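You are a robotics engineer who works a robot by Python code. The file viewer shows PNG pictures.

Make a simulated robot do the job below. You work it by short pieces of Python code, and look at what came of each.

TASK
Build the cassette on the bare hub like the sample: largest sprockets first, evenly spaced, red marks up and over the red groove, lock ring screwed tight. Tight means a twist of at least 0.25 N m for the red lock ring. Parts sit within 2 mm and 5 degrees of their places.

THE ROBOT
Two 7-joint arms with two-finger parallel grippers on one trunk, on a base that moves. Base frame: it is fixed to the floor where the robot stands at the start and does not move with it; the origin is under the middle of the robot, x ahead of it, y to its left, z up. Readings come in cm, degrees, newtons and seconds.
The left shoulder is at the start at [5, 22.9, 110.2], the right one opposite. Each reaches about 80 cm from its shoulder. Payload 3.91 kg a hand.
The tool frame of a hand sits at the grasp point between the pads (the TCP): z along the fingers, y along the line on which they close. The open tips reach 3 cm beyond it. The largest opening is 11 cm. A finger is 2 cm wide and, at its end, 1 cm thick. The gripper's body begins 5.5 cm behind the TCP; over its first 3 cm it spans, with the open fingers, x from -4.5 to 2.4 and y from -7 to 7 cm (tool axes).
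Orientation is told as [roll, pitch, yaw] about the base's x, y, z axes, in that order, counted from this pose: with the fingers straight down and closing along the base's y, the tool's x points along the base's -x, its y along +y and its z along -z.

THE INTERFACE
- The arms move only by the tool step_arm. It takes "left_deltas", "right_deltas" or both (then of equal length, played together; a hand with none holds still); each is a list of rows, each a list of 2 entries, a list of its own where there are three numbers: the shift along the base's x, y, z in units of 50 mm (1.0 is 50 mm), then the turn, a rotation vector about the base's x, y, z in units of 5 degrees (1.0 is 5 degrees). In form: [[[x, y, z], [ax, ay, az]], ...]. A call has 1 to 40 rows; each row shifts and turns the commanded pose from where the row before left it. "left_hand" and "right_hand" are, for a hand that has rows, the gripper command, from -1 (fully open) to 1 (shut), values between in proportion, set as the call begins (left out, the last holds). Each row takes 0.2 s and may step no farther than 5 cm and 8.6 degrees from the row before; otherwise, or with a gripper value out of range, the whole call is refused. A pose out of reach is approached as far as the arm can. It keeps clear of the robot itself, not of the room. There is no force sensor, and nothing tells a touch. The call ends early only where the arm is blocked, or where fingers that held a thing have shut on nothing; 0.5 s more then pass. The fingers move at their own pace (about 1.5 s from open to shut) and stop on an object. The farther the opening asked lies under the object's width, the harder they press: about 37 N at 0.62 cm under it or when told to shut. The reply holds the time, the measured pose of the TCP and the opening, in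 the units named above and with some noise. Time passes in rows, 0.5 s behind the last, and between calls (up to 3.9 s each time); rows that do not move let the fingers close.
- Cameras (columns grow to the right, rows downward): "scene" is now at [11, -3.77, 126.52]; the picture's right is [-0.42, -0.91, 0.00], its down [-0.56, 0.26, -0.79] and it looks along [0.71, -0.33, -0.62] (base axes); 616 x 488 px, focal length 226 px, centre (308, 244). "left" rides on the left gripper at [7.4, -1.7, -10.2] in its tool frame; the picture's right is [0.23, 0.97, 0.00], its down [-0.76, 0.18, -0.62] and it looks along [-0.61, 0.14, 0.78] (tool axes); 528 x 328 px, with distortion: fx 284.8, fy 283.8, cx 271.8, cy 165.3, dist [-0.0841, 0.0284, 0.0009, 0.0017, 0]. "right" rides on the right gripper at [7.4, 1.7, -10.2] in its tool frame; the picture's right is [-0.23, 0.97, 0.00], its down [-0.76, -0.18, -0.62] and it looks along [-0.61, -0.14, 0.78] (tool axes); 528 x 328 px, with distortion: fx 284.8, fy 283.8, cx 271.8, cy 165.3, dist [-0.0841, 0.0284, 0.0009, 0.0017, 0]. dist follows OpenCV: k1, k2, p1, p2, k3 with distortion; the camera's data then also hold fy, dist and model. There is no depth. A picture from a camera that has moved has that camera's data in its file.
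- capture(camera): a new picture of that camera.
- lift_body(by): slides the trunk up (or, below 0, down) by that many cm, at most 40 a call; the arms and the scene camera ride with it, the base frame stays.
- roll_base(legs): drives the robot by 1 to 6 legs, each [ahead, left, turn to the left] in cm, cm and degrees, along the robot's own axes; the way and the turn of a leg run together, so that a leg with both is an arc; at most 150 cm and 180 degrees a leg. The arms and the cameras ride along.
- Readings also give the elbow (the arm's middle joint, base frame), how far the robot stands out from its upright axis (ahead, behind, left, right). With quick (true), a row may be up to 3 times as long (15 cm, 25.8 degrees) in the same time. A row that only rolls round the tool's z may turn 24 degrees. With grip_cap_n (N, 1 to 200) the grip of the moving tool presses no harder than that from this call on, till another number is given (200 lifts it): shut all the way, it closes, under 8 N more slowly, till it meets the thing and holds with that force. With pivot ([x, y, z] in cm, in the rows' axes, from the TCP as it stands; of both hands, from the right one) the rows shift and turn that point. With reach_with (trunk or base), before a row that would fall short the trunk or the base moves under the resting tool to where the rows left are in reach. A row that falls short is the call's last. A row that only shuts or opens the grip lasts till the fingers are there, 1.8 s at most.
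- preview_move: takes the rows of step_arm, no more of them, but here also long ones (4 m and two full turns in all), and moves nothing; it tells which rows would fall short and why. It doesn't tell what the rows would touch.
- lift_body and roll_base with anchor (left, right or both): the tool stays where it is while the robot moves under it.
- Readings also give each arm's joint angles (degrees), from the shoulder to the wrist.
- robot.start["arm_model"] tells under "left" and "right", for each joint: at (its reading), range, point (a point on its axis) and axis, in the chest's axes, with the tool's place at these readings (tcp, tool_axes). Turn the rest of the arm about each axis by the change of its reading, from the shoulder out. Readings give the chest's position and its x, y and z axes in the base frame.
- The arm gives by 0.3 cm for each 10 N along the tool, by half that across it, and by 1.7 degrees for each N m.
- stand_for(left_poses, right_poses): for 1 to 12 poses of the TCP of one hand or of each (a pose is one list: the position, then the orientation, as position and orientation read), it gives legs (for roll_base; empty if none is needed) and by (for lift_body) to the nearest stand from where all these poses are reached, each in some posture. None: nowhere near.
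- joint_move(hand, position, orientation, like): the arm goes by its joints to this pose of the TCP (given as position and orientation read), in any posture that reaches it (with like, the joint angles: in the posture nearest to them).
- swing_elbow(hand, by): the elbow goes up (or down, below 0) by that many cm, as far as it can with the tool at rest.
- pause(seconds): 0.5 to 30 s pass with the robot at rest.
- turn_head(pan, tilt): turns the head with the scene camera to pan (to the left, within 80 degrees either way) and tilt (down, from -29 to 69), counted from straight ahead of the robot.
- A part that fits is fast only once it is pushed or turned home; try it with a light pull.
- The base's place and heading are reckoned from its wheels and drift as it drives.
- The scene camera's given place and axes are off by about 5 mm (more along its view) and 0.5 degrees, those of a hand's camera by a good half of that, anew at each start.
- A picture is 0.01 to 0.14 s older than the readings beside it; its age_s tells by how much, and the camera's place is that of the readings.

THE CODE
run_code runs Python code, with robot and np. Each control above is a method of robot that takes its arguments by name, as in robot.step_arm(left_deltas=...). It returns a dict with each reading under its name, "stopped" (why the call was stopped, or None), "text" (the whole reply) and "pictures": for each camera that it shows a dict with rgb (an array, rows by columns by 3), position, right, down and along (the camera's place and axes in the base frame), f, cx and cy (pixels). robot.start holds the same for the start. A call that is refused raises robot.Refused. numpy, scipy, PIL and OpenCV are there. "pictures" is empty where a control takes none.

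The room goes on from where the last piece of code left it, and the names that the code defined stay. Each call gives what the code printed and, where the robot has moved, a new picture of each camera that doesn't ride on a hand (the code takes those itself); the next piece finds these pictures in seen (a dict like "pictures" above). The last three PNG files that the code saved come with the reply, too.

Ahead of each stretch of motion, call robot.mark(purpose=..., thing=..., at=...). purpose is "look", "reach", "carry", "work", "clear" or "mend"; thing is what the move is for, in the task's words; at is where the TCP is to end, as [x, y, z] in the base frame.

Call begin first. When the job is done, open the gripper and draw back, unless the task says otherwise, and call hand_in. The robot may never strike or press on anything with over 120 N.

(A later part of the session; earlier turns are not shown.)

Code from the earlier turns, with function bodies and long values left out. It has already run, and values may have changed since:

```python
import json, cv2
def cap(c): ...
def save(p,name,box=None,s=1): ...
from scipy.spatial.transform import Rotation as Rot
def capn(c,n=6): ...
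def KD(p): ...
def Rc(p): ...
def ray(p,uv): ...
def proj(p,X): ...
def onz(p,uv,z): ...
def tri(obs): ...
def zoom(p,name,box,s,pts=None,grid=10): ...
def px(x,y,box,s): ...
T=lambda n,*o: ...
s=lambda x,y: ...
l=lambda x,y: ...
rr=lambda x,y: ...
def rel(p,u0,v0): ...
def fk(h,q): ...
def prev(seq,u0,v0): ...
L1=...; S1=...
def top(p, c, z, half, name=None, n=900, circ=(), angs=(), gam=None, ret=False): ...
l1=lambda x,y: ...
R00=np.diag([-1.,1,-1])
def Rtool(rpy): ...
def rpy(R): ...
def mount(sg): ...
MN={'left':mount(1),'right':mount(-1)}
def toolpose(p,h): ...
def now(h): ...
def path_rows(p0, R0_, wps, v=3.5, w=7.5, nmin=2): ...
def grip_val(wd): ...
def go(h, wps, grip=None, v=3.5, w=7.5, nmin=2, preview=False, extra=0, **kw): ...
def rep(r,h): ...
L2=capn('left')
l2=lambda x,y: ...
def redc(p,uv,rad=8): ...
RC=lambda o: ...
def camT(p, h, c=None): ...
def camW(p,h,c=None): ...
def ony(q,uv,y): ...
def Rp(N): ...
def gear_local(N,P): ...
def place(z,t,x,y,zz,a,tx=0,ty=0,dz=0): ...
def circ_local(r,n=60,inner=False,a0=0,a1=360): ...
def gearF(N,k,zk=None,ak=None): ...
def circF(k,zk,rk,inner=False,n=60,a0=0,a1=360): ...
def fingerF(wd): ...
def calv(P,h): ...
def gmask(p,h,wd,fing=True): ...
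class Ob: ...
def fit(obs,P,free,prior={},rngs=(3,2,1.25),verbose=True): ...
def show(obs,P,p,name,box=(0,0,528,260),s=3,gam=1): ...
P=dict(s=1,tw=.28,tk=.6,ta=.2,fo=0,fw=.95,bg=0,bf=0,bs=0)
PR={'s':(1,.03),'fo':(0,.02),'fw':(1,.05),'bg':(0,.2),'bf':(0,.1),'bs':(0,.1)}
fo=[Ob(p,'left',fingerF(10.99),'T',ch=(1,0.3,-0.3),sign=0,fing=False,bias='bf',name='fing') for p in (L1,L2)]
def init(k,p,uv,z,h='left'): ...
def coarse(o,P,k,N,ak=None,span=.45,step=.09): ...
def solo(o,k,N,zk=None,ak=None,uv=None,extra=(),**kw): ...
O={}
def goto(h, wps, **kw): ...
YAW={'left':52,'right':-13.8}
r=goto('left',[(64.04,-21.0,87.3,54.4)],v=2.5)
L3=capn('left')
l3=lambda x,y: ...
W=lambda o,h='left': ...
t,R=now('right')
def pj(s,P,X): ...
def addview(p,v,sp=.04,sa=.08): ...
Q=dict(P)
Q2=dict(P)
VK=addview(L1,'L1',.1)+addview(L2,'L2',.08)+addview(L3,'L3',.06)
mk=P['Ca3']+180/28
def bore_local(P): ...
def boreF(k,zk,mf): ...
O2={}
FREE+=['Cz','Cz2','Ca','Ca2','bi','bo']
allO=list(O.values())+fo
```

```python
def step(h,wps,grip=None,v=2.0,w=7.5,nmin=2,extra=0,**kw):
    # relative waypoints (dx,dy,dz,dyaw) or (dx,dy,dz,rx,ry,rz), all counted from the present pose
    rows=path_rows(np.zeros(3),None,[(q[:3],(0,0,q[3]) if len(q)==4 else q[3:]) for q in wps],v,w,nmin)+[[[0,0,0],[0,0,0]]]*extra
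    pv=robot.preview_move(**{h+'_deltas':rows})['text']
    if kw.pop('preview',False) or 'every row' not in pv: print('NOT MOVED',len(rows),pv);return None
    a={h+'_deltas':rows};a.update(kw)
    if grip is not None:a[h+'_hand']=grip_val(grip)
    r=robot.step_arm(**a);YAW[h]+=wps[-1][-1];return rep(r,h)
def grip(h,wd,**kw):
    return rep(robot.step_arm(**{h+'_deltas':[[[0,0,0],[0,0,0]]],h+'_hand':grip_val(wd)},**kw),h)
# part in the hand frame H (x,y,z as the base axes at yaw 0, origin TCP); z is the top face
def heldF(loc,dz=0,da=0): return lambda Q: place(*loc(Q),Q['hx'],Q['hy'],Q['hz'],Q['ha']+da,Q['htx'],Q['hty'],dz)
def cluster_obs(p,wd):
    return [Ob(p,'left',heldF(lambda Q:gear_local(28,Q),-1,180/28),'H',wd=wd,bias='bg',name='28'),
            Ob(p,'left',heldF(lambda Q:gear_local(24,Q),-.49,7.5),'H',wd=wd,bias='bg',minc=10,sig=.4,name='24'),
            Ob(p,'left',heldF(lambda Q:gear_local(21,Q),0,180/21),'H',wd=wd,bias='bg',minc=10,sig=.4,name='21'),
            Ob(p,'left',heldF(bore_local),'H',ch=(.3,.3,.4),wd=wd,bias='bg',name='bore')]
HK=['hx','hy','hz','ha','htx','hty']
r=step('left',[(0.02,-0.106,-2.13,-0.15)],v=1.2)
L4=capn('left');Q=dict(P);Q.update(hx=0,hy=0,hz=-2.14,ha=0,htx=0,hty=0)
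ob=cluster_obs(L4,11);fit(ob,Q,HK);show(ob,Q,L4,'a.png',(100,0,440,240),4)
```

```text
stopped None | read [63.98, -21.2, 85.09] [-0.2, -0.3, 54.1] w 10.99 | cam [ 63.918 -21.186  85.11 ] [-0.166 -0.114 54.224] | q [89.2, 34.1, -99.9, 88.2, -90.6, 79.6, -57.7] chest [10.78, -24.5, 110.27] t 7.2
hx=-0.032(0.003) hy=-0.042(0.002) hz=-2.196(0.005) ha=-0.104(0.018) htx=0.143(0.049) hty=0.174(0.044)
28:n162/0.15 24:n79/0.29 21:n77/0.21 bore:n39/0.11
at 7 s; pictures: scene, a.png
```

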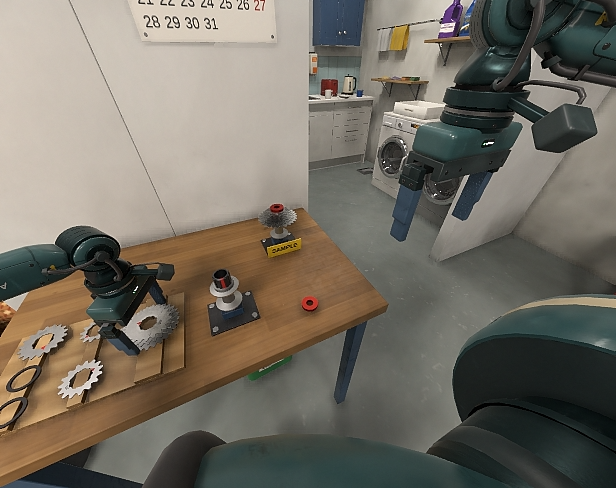

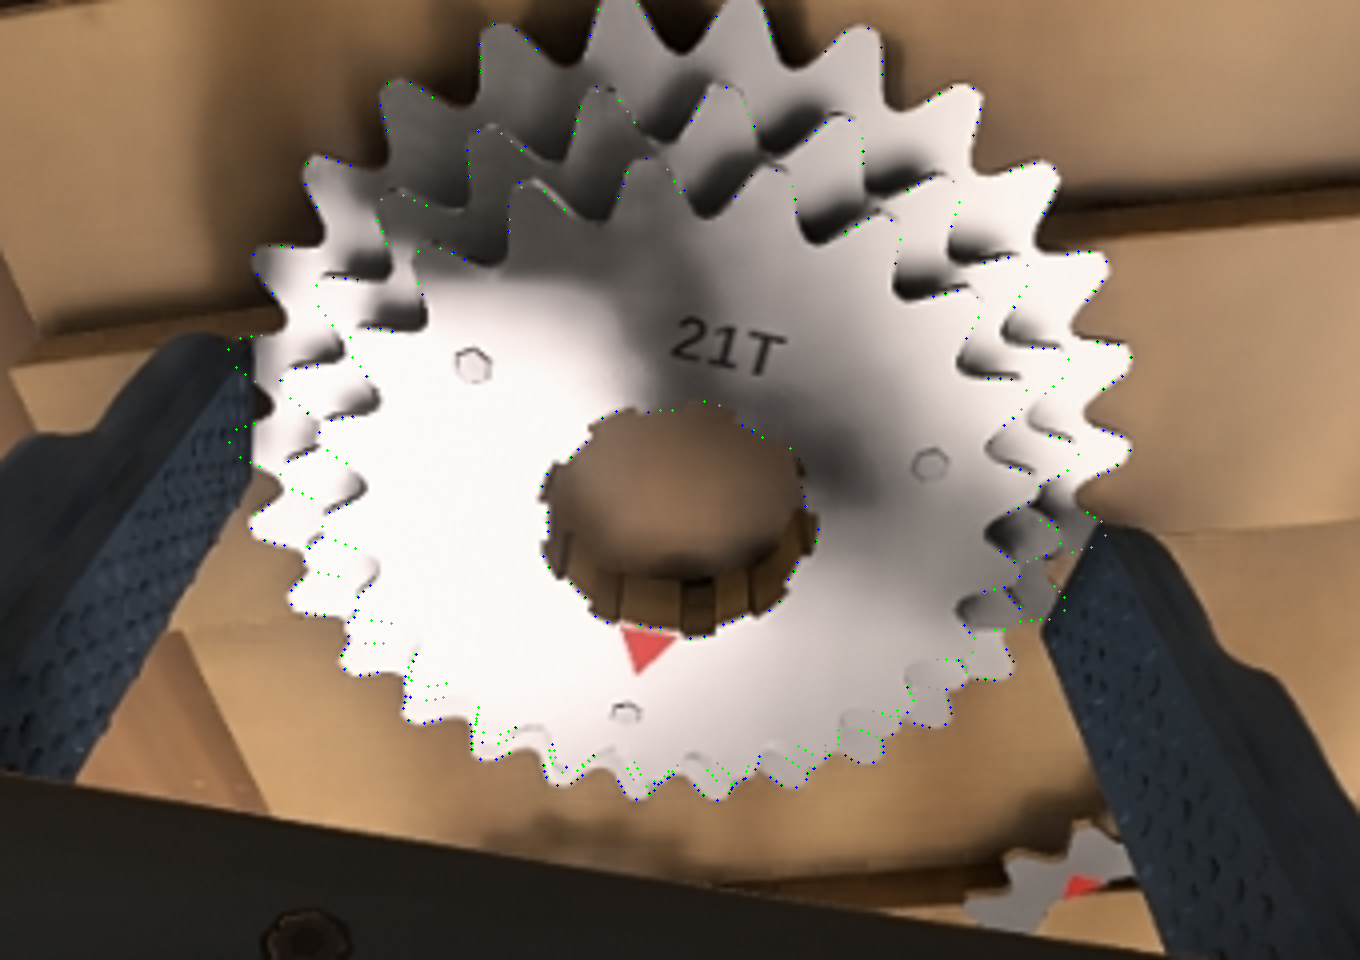

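```python
r=grip('left',0)
L5=capn('left');ob=cluster_obs(L5,r['left_grip_width']);fit(ob,Q,HK);show(ob,Q,L5,'a.png',(100,0,440,240),4)
def camV(p,h='left'):
    q=camW(p,h);v=p.get('id')
    if v:
        e=np.array([P[v+'p%d'%i] for i in range(6)]);M=cv2.Rodrigues(np.radians(e[3:]))[0];t,_=toolpose(p,h)
        q['position']=t+e[:3]+M@(q['position']-t)
        for k in('right','down','along'):q[k]=M@q[k]
    return q
T('hub top',(camV(L1),px(492,487,(180,0),14)),(S1,px(205,628,(195,195),8)))
print(proj(S1,[[P['Cx'],P['Cy'],P['Cz']],[P['Bx'],P['By'],P['Bz']]]))
def fake(h,pos,yaw):
    q=camT(L1,h);R=Rtool([0,0,yaw]);q['position']=np.array(pos)+R@q['position']
    for k in('right','down','along'):q[k]=R@q[k]
    return q
for pos,yaw in [((63,-27,98.5),140),((63,-29,98.5),166),((63.5,-32,98.5),166),((64,-34,98.5),166),((62,-26,98.5),110),((61,-29,98.5),130),((61,-28,98.5),120)]:
    print(pos,yaw,proj(fake('left',pos,yaw),[[57.4,-37.2,93.6],[57.4,-37.2,90.5]]).round().tolist())
zoom(S1,'c.png',(40,290,200,410),8,proj(S1,[[P['Cx'],P['Cy'],P['Cz']],[P['Bx'],P['By'],P['Bz']],[P['Dx'],P['Dy'],P['Dz']]]))
```

```text
stopped None | read [64.0, -21.2, 85.1] [-0.2, -0.3, 54.1] w 10.11 | cam [ 63.936 -21.181  85.118] [-0.221 -0.117 54.231] | q [89.2, 34.1, -99.9, 88.2, -90.7, 79.6, -57.7] chest [10.78, -24.5, 110.27] t 8.2
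hx=-0.044(0.003) hy=0.008(0.002) hz=-2.210(0.005) ha=-0.116(0.018) htx=0.232(0.050) hty=0.181(0.044)
28:n153/0.13 24:n76/0.24 21:n74/0.22 bore:n38/0.11
hub top [ 57.295 -37.15   93.469] [array([-1.5,  0.1]), array([-0.6,  0.4])]
[[146.993 323.593]
 [ 79.265 378.586]]
(63, -27, 98.5) 140 [[463.0, 115.0], [439.0, 93.0]]
(63, -29, 98.5) 166 [[388.0, 179.0], [375.0, 153.0]]
(63.5, -32, 98.5) 166 [[345.0, 184.0], [337.0, 158.0]]
(64, -34, 98.5) 166 [[316.0, 190.0], [311.0, 163.0]]
(62, -26, 98.5) 110 [[492.0, -27.0], [456.0, -32.0]]
(61, -29, 98.5) 130 [[430.0, 75.0], [408.0, 57.0]]
(61, -28, 98.5) 120 [[448.0, 33.0], [422.0, 20.0]]
at 8 s; pictures: scene, a.png, c.png
```

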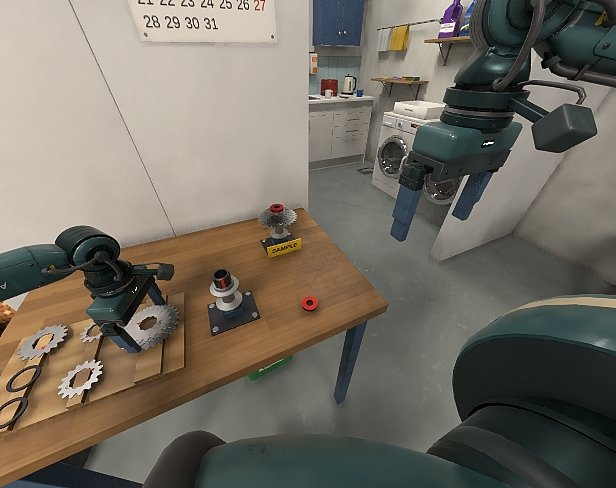

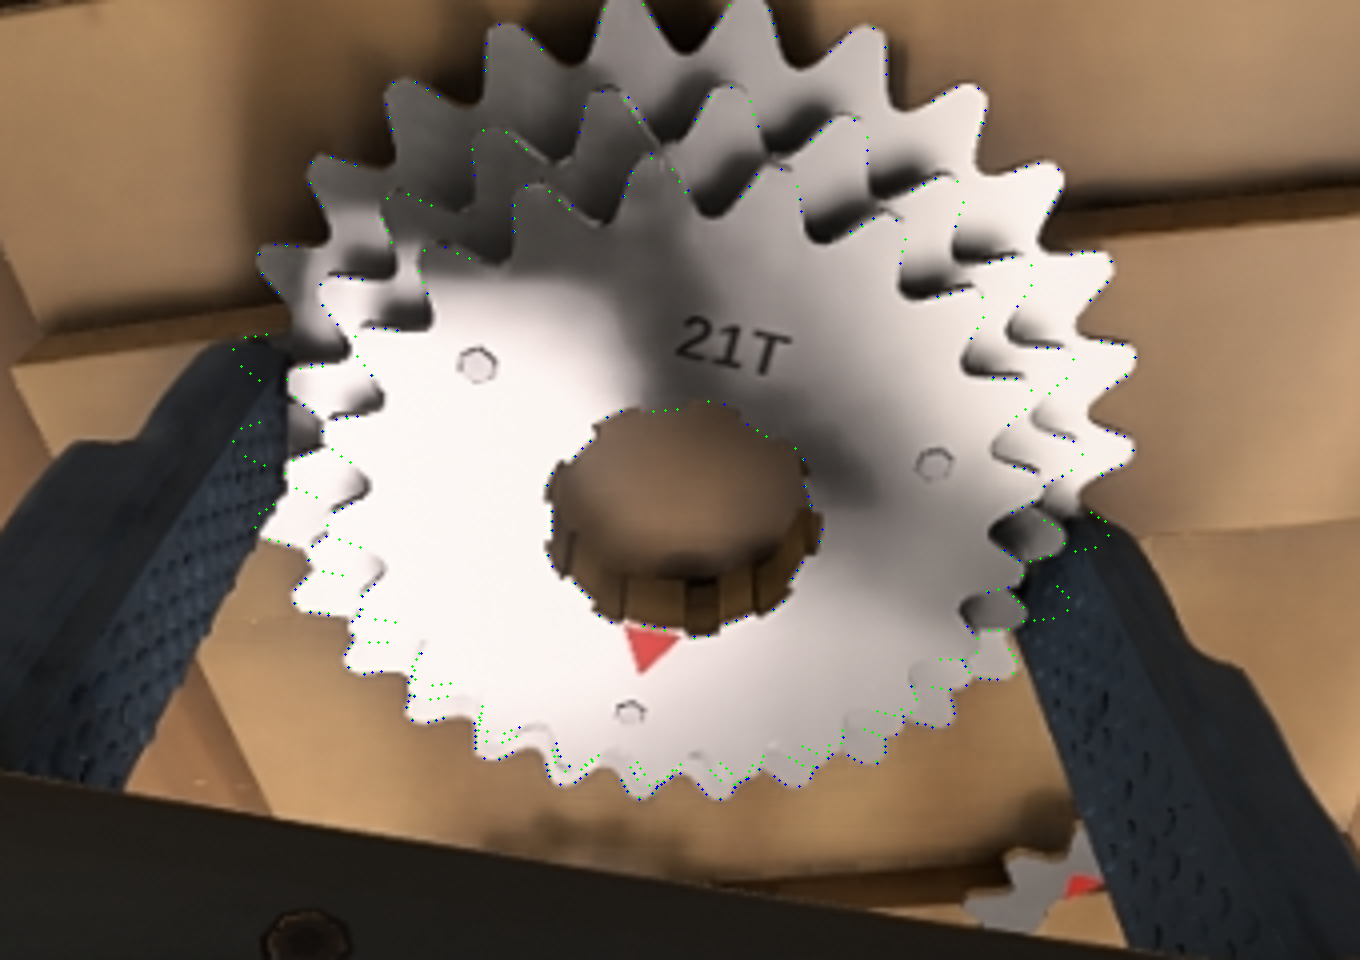

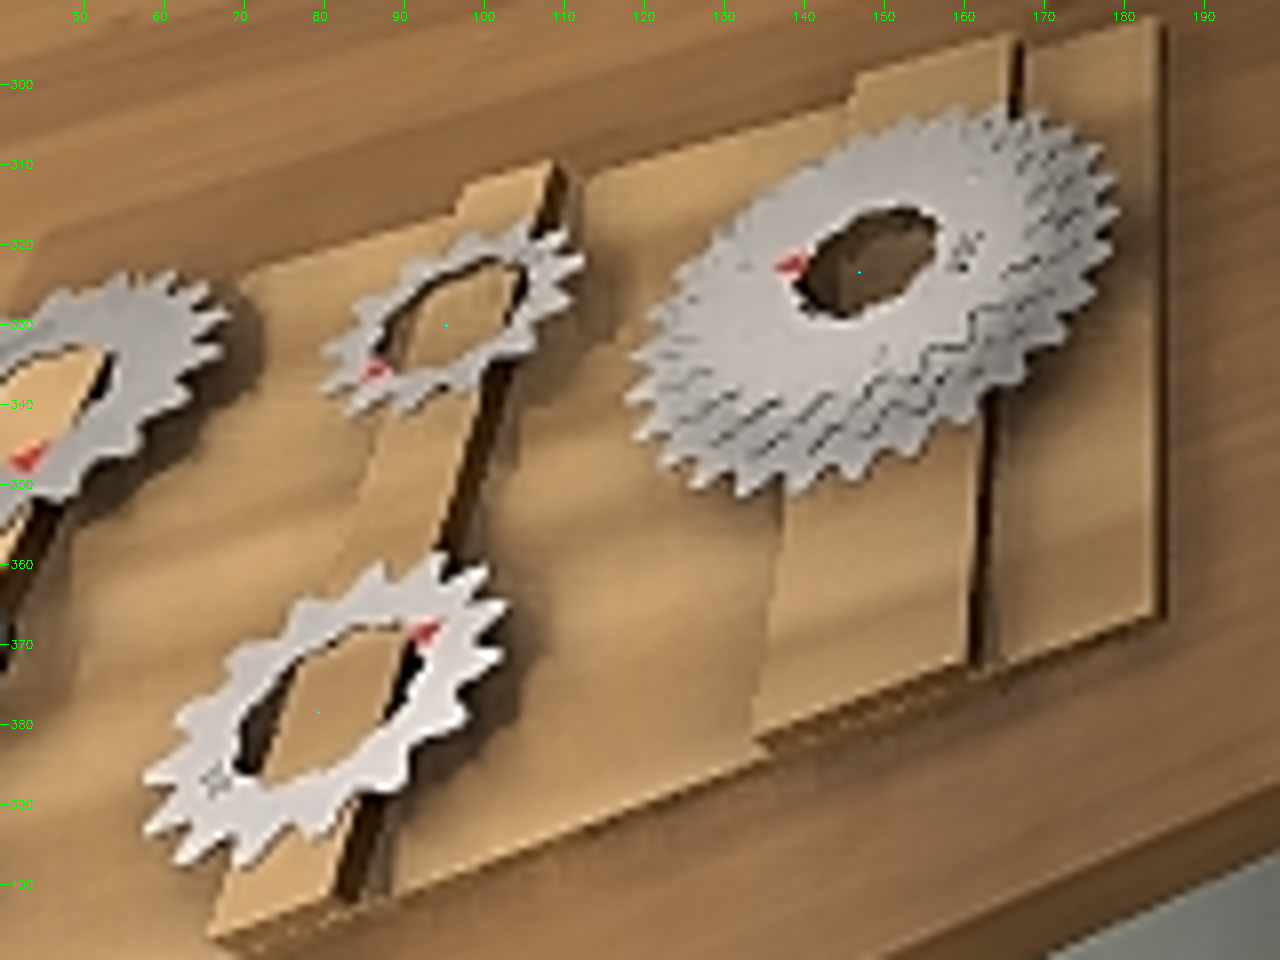

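```python
robot.mark(purpose='carry',thing='largest sprockets (cluster)',at=[57.3,-37.15,94.0])
r=step('left',[(0,0,3,0),(-0.6,-1.5,10.5,35),(-3.0,-7.3,13.3,73)],v=3.0)
L6=capn('left');ob=cluster_obs(L6,r['left_grip_width']);fit(ob,Q,HK);show(ob,Q,L6,'a.png');zoom(L6,'b.png',(350,0,500,120),10)
```

```text
stopped None | read [61.06, -28.54, 98.22] [0.0, -0.3, 127.3] w 10.11 | cam [ 61.084 -28.367  98.311] [ -0.026  -0.322 127.24 ] | q [102.9, 23.3, -95.4, 85.0, -78.1, 91.2, 22.3] chest [10.96, -24.42, 110.08] t 11.5
hx=-0.034(0.003) hy=0.009(0.002) hz=-2.224(0.005) ha=-0.130(0.021) htx=0.208(0.055) hty=0.033(0.045)
28:n145/0.19 24:n90/0.21 21:n77/0.21 bore:n45/0.13
at 12 s; pictures: scene, a.png, b.png
```

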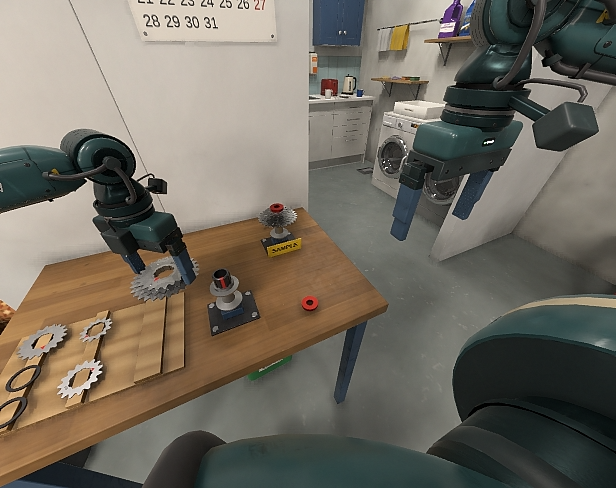

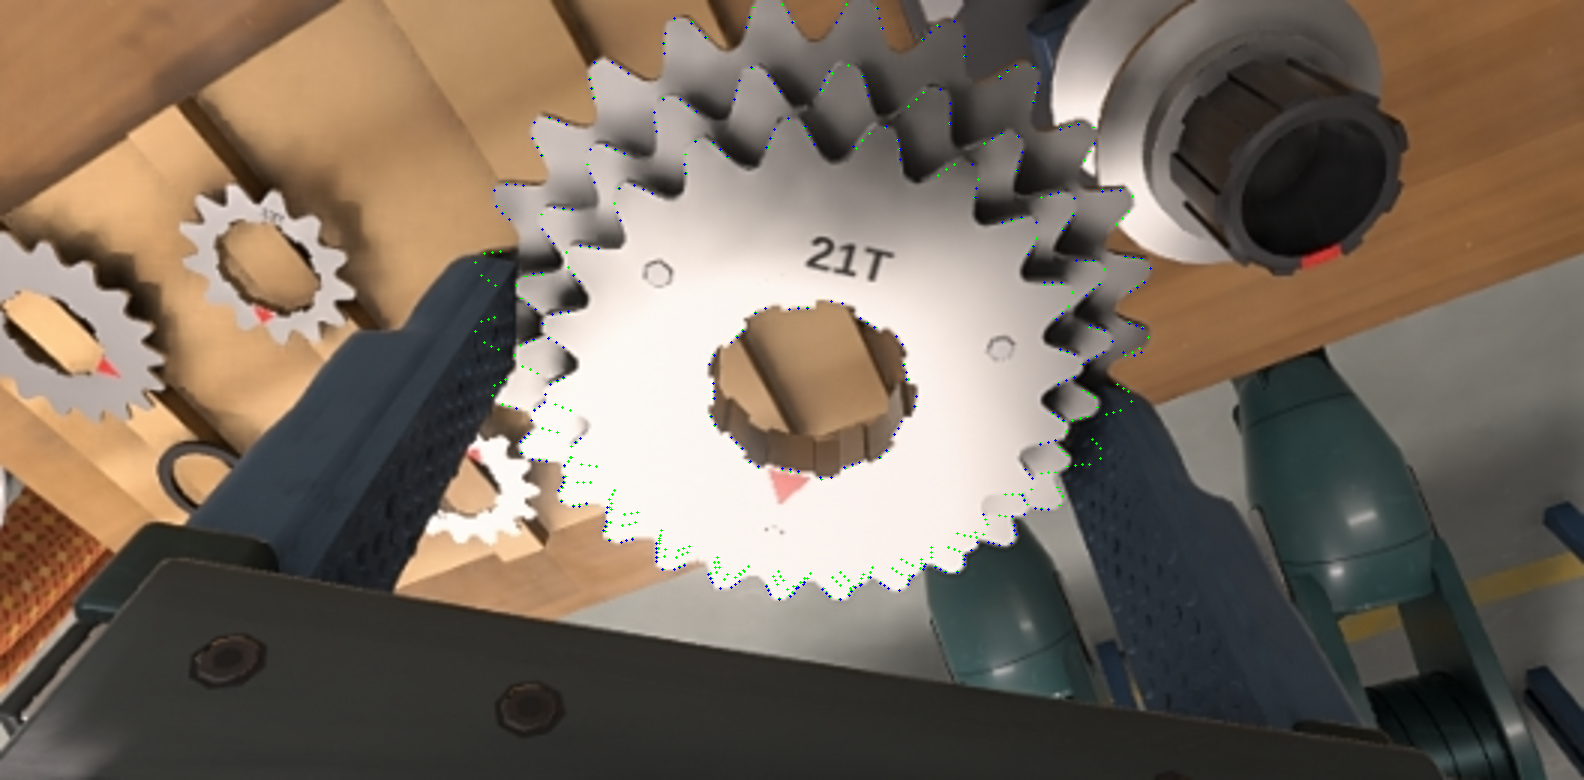

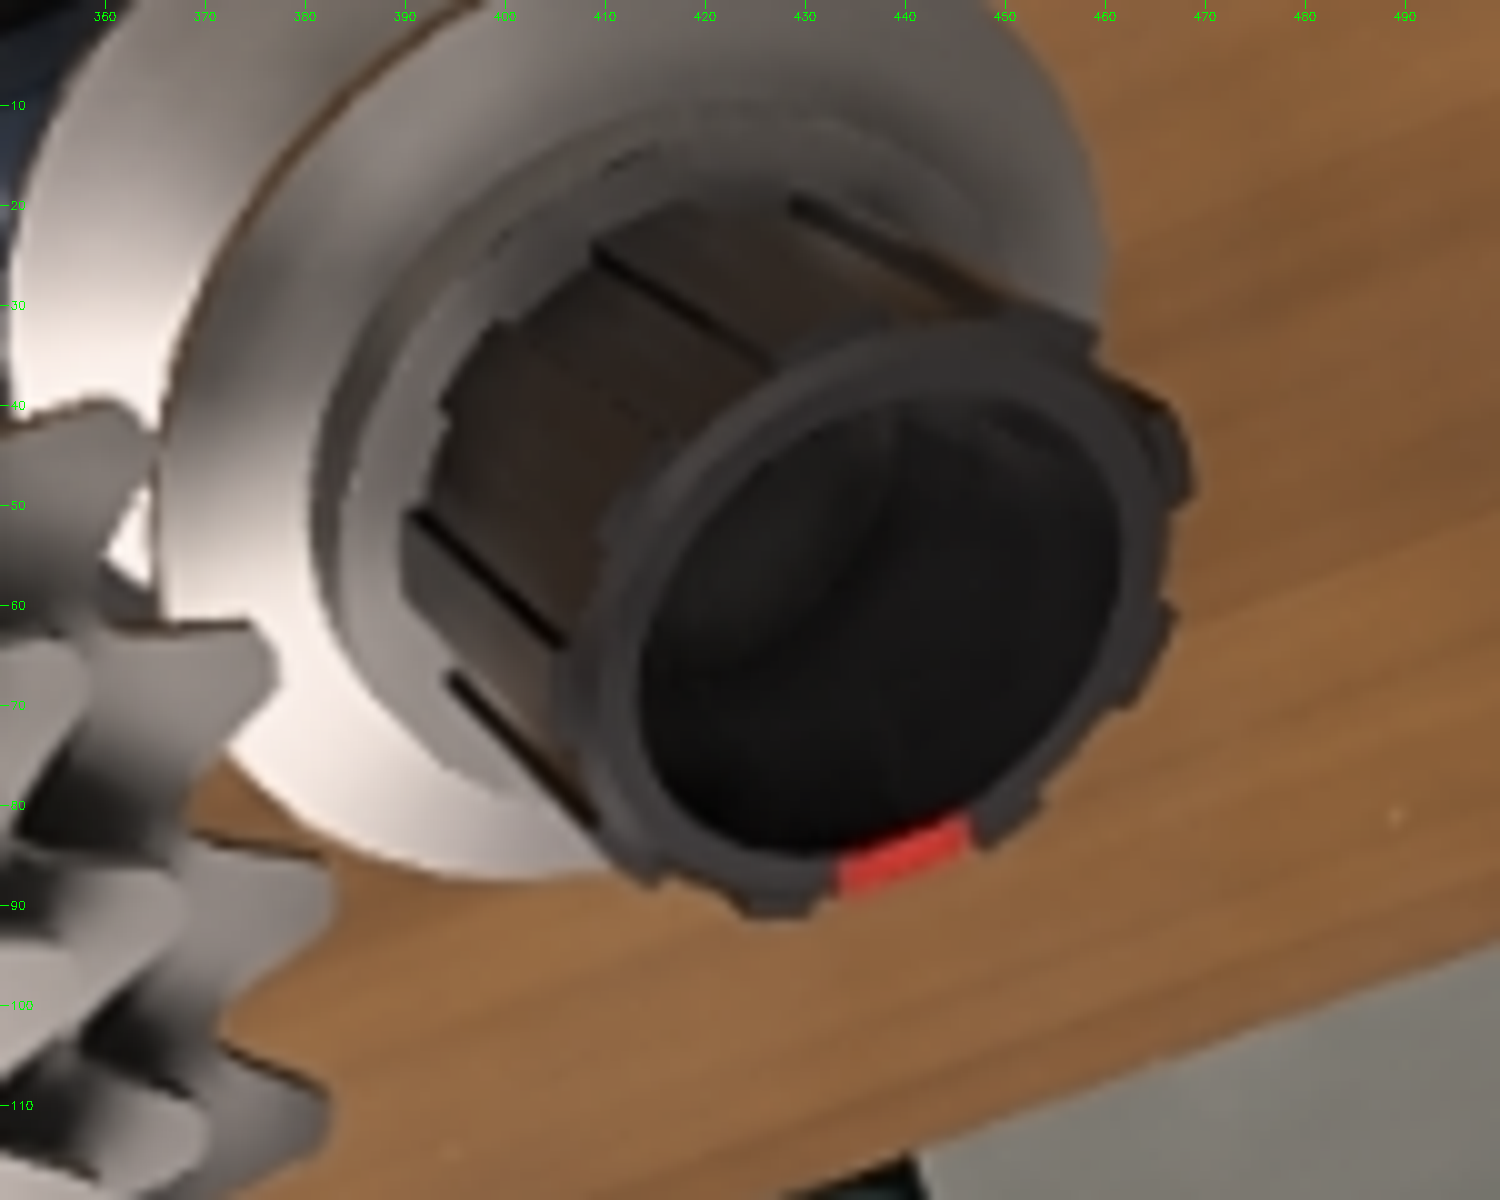

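```python
HC=dict(Q)
VK+=addview(L6,'L6',.08)
l6=lambda x,y:(L6,px(x,y,(350,0),10))
print(*tri([(camV(L1),px(492,487,(180,0),14)),(camV(L6),l6(880,622)[1])]))
print(*tri([(camV(L1),px(525,275,(180,0),14)),(camV(L6),l6(903,853)[1])]))
P['Az']=P['Bz'];Qa=solo(O['A1'],'A',18);P['Ax'],P['Ay']=Qa['Ax'],Qa['Ay']
O['A6']=Ob(L6,'left',gearF(18,'A'),bias='bg',name='A6',wd=10.1);O['D6']=Ob(L6,'left',gearF(13,'D'),bias='bg',name='D6',wd=10.1);O['B6']=Ob(L6,'left',gearF(15,'B'),bias='bg',name='B6',wd=10.1)
fit([O['A6'],O['D6'],O['B6']],P,VK[-6:],PR,rngs=(3,2,1.25))
allO=list(O.values())+fo
fit(allO,P,FREE+VK,PR,rngs=(1.25,))
X,e=tri([(camV(L1),px(492,487,(180,0),14)),(camV(L6),l6(880,622)[1])]);print(X,e)
X2,e=tri([(camV(L1),px(525,275,(180,0),14)),(camV(L6),l6(903,853)[1])]);print(X2,e)
top(camV(L6),X,X[2],2.5,'a.png',circ=(1.25,1.55,1.7),angs=(166.3,),gam=.6)
top(camV(L1),X,X[2],2.5,'b.png',circ=(1.25,1.55,1.7),angs=(166.3,),gam=.6)
```

```text
[ 57.378 -37.06   93.087] [array([ 0.2, -0. ]), array([ 0.4, -0.2])]
[ 56.051 -36.67   93.19 ] [array([ 0.3, -0. ]), array([ 0.5, -0.3])]
Ax=73.824(0.007) Ay=-3.404(0.008) Aa=174.158(0.100)
A1:n125/0.21
L6p0=0.069(0.024) L6p1=-0.078(0.019) L6p2=0.081(0.028) L6p3=0.008(0.053) L6p4=0.042(0.049) L6p5=0.144(0.039)
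A6:n74/0.23 D6:n72/0.14 B6:n49/0.32
lc0=0.011(0.010) lc1=0.065(0.013) lc2=0.316(0.008) lc3=-0.117(0.048) lc4=0.211(0.048) lc5=-0.076(0.019) fw=0.952(0.002) tw=0.237(0.005) tk=0.476(0.008) ta=0.190(0.008) bg=0.161(0.036) Cx=64.019(0.040) Cy=-21.191(0.045) Cz3=82.037(0.053) Ca3=47.732(0.056) Ax=73.862(0.055) Ay=-3.352(0.080) Az=81.963(0.072) Aa=173.968(0.098) Bx=60.090(0.042) By=-9.310(0.062) Bz=82.056(0.062) Ba=296.266(0.084) Dx=69.806(0.046) Dy=-12.194(0.061) Dz=82.375(0.065) Da=100.300(0.081) Cz=83.029(0.052) Cz2=82.558(0.053) Ca=62.720(0.064) Ca2=61.692(0.061) bi=1.622(0.004) bo=1.753(0.005) L1p0=-0.042(0.051) L1p1=0.225(0.049) L1p2=-0.168(0.060) L1p3=-0.038(0.060) L1p4=0.001(0.062) L1p5=-0.068(0.047) L2p0=-0.061(0.041) L2p1=-0.137(0.043) L2p2=-0.004(0.041) L2p3=0.059(0.055) L2p4=0.002(0.054) L2p5=0.021(0.045) L3p0=0.037(0.040) L3p1=0.021(0.043) L3p2=0.008(0.043) L3p3=0.010(0.050) L3p4=-0.026(0.051) L3p5=0.023(0.046) L6p0=0.022(0.047) L6p1=-0.032(0.047) L6p2=0.088(0.052) L6p3=-0.075(0.069) L6p4=0.017(0.063) L6p5=0.033(0.058)
C1:n196/0.13 C2:n160/0.12 A1:n126/0.19 B1:n105/0.15 B2:n62/0.16 D1:n91/0.21 D2:n91/0.16 C3:n175/0.12 B3:n22/0.18 D3:n19/0.14 t2:n76/0.28 m2:n81/0.18 b2:n45/0.15 t3:n63/0.31 m3:n74/0.30 b3:n45/0.20 A6:n73/0.25 D6:n72/0.15 B6:n49/0.28 fing:n84/0.14 fing:n82/0.13 fing:n82/0.15
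[ 57.362 -37.074  93.118] [array([-0.2,  0. ]), array([-0.4,  0.2])]
[ 56.037 -36.682  93.231] [array([-0.2,  0. ]), array([-0.3,  0.2])]
at 12 s; pictures: a.png, b.png
```

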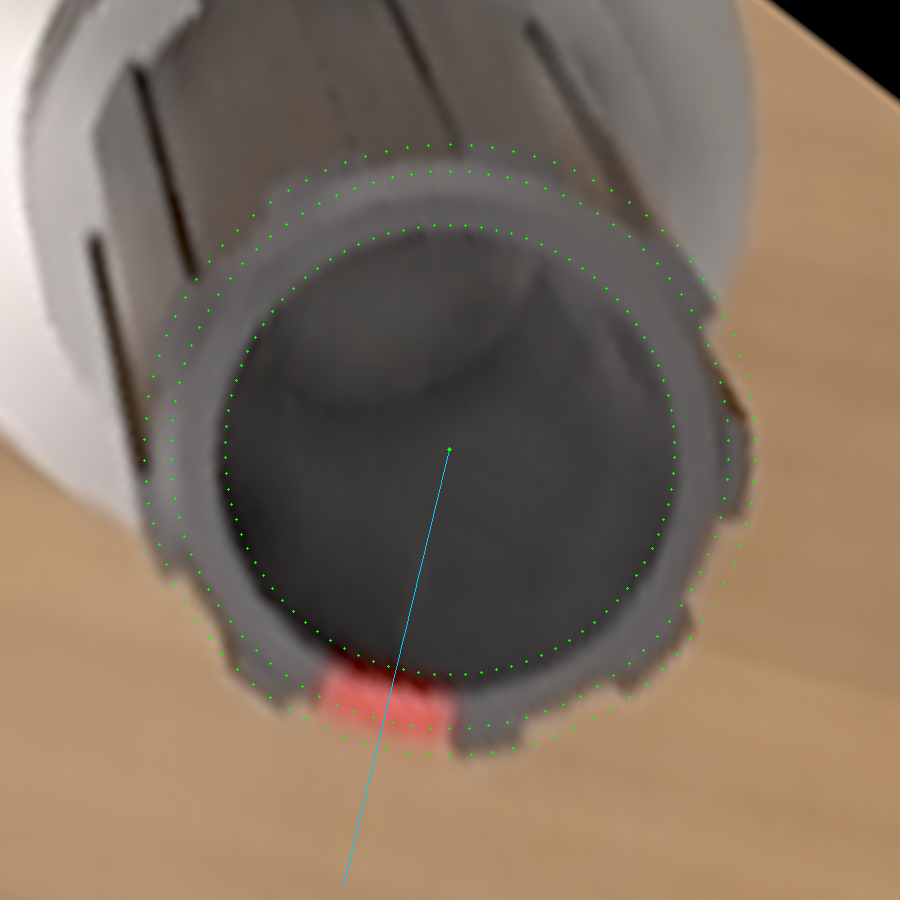

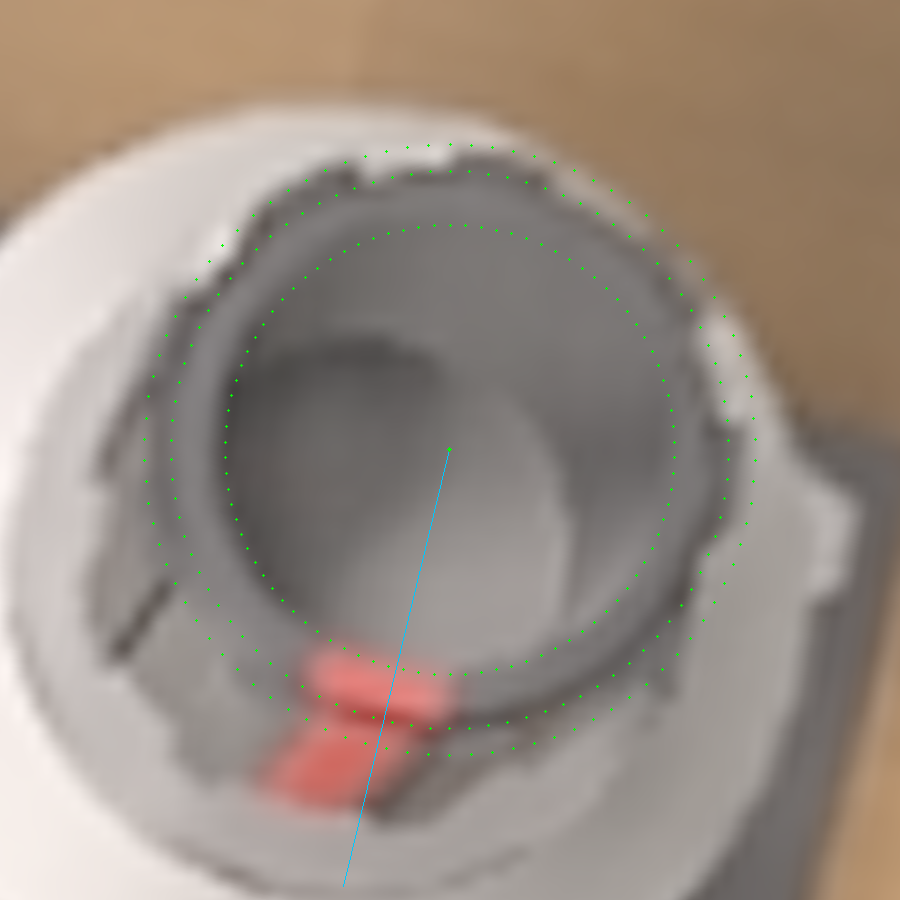

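```python
P.update(Hx=57.34,Hy=-37.06,Hz=93.12,Ha=166,hi=1.26,ho=1.69,hb=1.55,hds=.15,hsw=8.,hkw=15.,Sd=2.95,sr=2.1,Gd=3.7,gr=3.05,rw=.37,ri=1.27,ro=1.55,rd=-.02,bh=0)
def spl_outer(P):
    z=[];t=[]
    for j in range(9):
        for a in (-3,-1,1,3): e=np.exp(1j*np.radians(40*j+20+a+(1.5 if j==0 else -1.5 if j==8 else 0)));z.append(P['ho']*e);t.append(1j*e)
    return np.array(z),np.array(t)
def spl_root(P):
    z=[];t=[]
    for j in range(1,9):
        for a in (-6,-2,2,6): e=np.exp(1j*np.radians(40*j+a));z.append(P['hb']*e);t.append(1j*e)
    return np.array(z),np.array(t)
def spl_side(P):
    z=[];t=[]
    for j in range(9):
        a0=P['hkw'] if j==0 else 40*j+20-P['hsw'];a1=360-P['hkw'] if j==8 else 40*j+20+P['hsw']
        for a,sg in((a0,1),(a1,-1)): e=np.exp(1j*np.radians(a));z.append((P['ho']-.055)*e);t.append(sg*e)
    return np.array(z),np.array(t)
def red_local(P):
    z=[];t=[]
    for y in np.linspace(-.25,.25,6): z+=[P['ro']+1j*y,P['ri']+1j*y];t+=[1j,-1j]
    for f in (.3,.5,.7): x=P['ri']+f*(P['ro']-P['ri']);z+=[x+1j*P['rw'],x-1j*P['rw']];t+=[-1,1]
    return np.array(z),np.array(t,complex)
def hubF(loc,dk=None): return lambda P: place(*loc(P),P['Hx'],P['Hy'],P['Hz']-(P[dk] if dk else 0),P['Ha'])
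def side(p,h,lo,hi_):
    c=camW(p,h)['position']
    def f(X,uv,P):
        d=X[:,:2]-[P['Hx'],P['Hy']];d/=np.linalg.norm(d,axis=1)[:,None];e=c[:2]-[P['Hx'],P['Hy']];e/=np.linalg.norm(e);s_=d@e
        return (s_>=lo)&(s_<=hi_)
    return f
GR=(.33,.33,.33)
def hub_obs(p,h,wd,low=True,extra=None,tag=''):
    def S(lo,hi_):
        f=side(p,h,lo,hi_)
        return f if extra is None else (lambda X,uv,P: f(X,uv,P)&extra(X,uv,P))
    k=dict(wd=wd)
    o=[Ob(p,h,hubF(lambda P:circ_local(P['hi'],60,True)),ch=GR,minc=3,sel=S(-1,1),name='in'+tag,**k),
       Ob(p,h,hubF(spl_outer,'hds'),ch=(1,0,0),sign=1,sel=S(-1,-.05),name='so'+tag,**k),
       Ob(p,h,hubF(spl_root,'hds'),ch=(1,0,0),sign=1,sel=S(-1,-.2),name='sr'+tag,**k),
       Ob(p,h,hubF(spl_side,'hds'),ch=(1,0,0),sign=1,sel=S(-1,-.6),name='ss'+tag,**k),
       Ob(p,h,hubF(red_local,'rd'),ch=(1,-1,0),minc=10,sel=S(-1,1),name='red'+tag,**k)]
    if low: o+=[Ob(p,h,hubF(spl_outer,'Sd'),ch=GR,sign=1,sel=S(.3,1),name='sb'+tag,**k),
       Ob(p,h,hubF(lambda P:circ_local(P['gr'],80),'Gd'),ch=(-.5,0,1),sel=S(-1,0.2),name='fl'+tag,**k)]
    return o
H6=hub_obs(L6,'left',10.1,tag='6');H1=hub_obs(L1,'left',11,tag='1');H1=[H1[i] for i in (1,2,3,6)]
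HF=['Hx','Hy','Hz','Ha','hi','ho','hb','hds','hsw','hkw','Sd','Gd','gr','rw','ri','ro']
PR.update(hds=(.15,.15),Gd=(3.7,.5),Sd=(3,.5),hsw=(8,2),hkw=(15,2))
fit(H6+H1,P,HF,PR,rngs=(3,2,1.25))
show(H6,P,L6,'a.png',(350,0,480,100),10,.7);show(H1,P,L1,'b.png',(180,0,260,65),14,.7)
```

```text
Hx=57.365(0.004) Hy=-37.028(0.002) Hz=93.228(0.008) Ha=165.991(0.195) hi=1.278(0.002) ho=1.708(0.008) hb=1.582(0.008) hds=0.103(0.014) hsw=9.952(0.274) hkw=15.930(0.578) Sd=2.633(0.024) Gd=3.474(0.028) gr=2.959(0.008) rw=0.365(0.006) ri=1.253(0.008) ro=1.502(0.008)
in6:n60/0.13 so6:n16/0.08 sr6:n11/0.13 ss6:n5/0.23 red6:n18/0.03 sb6:n13/0.06 fl6:n25/0.39 so1:n16/0.55 sr1:n16/0.18 ss1:n5/0.28 fl1:n42/0.21
at 12 s; pictures: a.png, b.png
```

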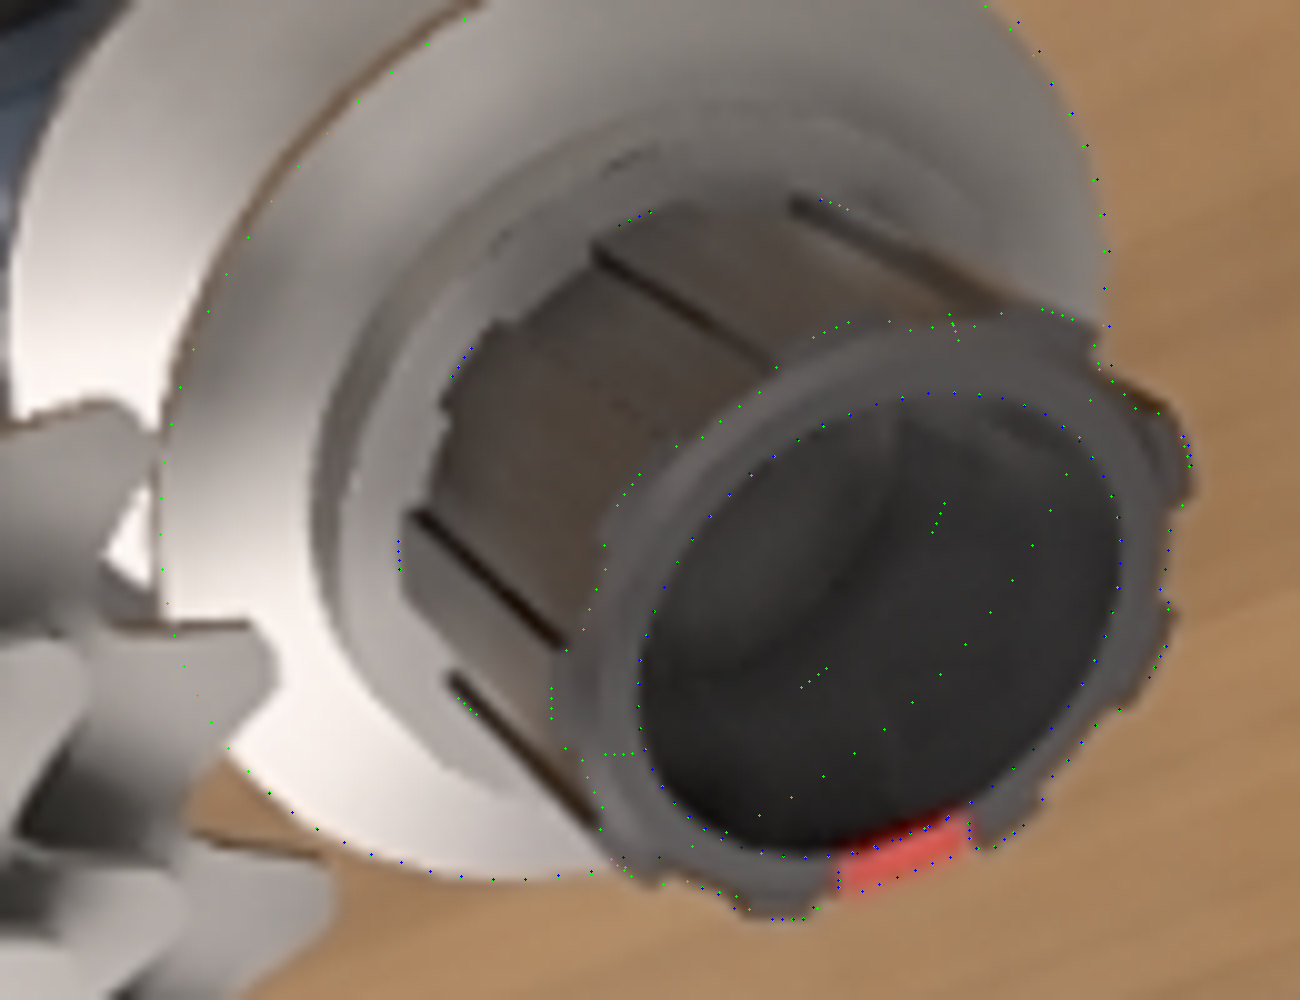

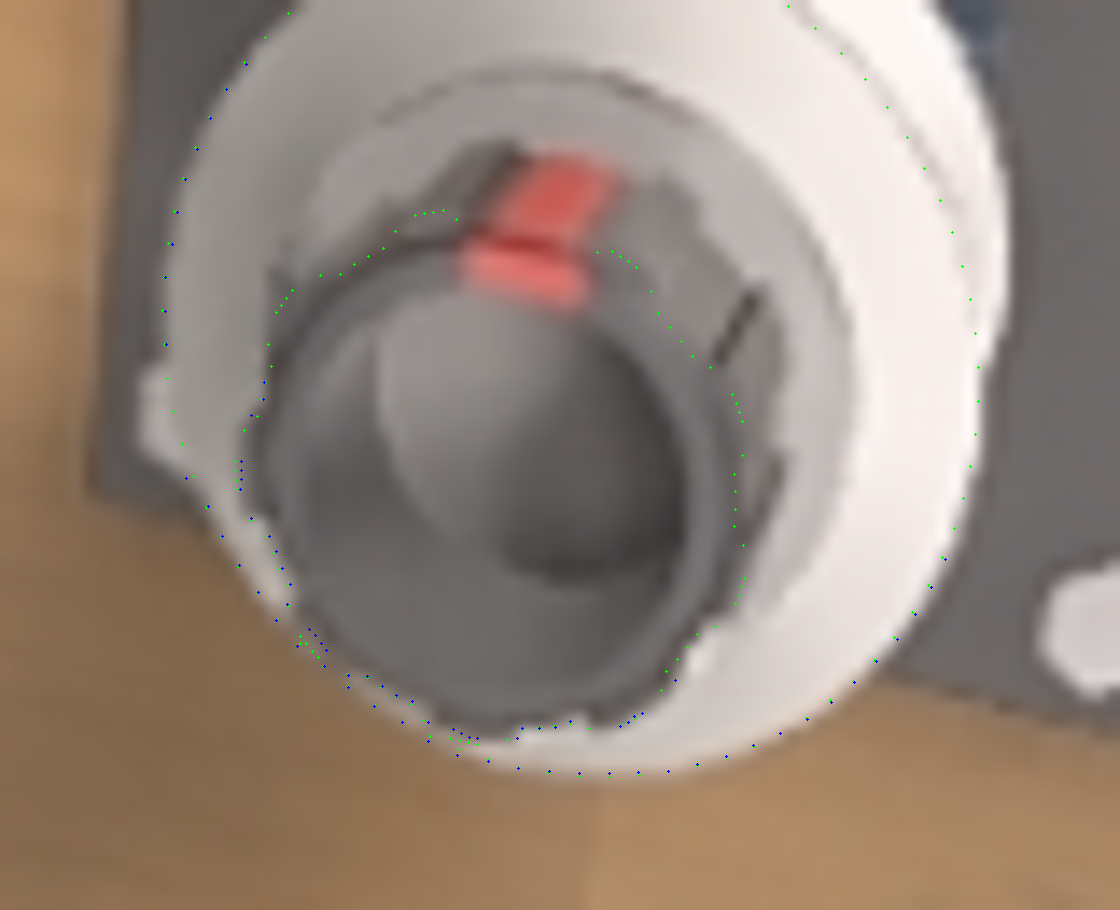

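```python
def truepose(p,h='left'):
    t,R=toolpose(p,h);v=p.get('id')
    if v:
        e=np.array([P[v+'p%d'%i] for i in range(6)]);t=t+e[:3];R=cv2.Rodrigues(np.radians(e[3:]))[0]@R
    return t,R
def goto(h,wps,frm=None,level=True,v=3.5,w=7.5,nmin=2,extra=0,preview=False,grip=None,tilt=(0,0),**kw):
    t,R=frm if frm is not None else now(h); y0=rpy(R)[2]; y0+=360*round((YAW[h]-y0)/360)
    rows=path_rows(t,R,[(q[:3],(0,0,q[3]-y0)) for q in wps],v,w,nmin)
    if level:
        lev=Rot.from_matrix(Rtool([tilt[0],tilt[1],y0])@R.T)
        rows[0][1]=[float(x) for x in (Rot.from_rotvec(np.radians(np.array(rows[0][1])*5))*lev).as_rotvec(degrees=True)/5]
    rows+=[[[0,0,0],[0,0,0]]]*extra
    pv=robot.preview_move(**{h+'_deltas':rows})['text']
    if preview or 'every row' not in pv: print('NOT MOVED',len(rows),pv);return None
    a={h+'_deltas':rows};a.update(kw)
    if grip is not None:a[h+'_hand']=grip_val(grip)
    r=robot.step_arm(**a);YAW[h]=wps[-1][3];return rep(r,h)
r=goto('left',[(58.2,-35,97.8,158),(57.334,-37.011,97.15,166.13)],frm=truepose(L6),level=False,v=2.5)
L7=capn('left');Q=dict(P);Q.update({k:HC[k] for k in HK});ob=cluster_obs(L7,10.11);fit(ob,Q,HK)
H7=hub_obs(L7,'left',10.1,low=False)
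show(H7,P,L7,'a.png',(225,90,320,175),12,.7);zoom(L7,'b.png',(0,0,528,260),3,grid=0)
```

```text
stopped None | read [57.15, -37.18, 97.07] [-0.2, -0.4, 166.2] w 10.11 | cam [ 57.163 -37.176  97.139] [ -0.247  -0.278 166.171] | q [102.8, 9.2, -97.0, 78.7, -76.4, 88.1, 68.4] chest [10.96, -24.43, 110.08] t 13.4
hx=-0.043(0.003) hy=0.005(0.002) hz=-2.208(0.006) ha=-0.117(0.022) htx=0.235(0.063) hty=0.185(0.050)
28:n126/0.18 24:n60/0.28 21:n66/0.23 bore:n45/0.10
at 13 s; pictures: scene, a.png, b.png
```

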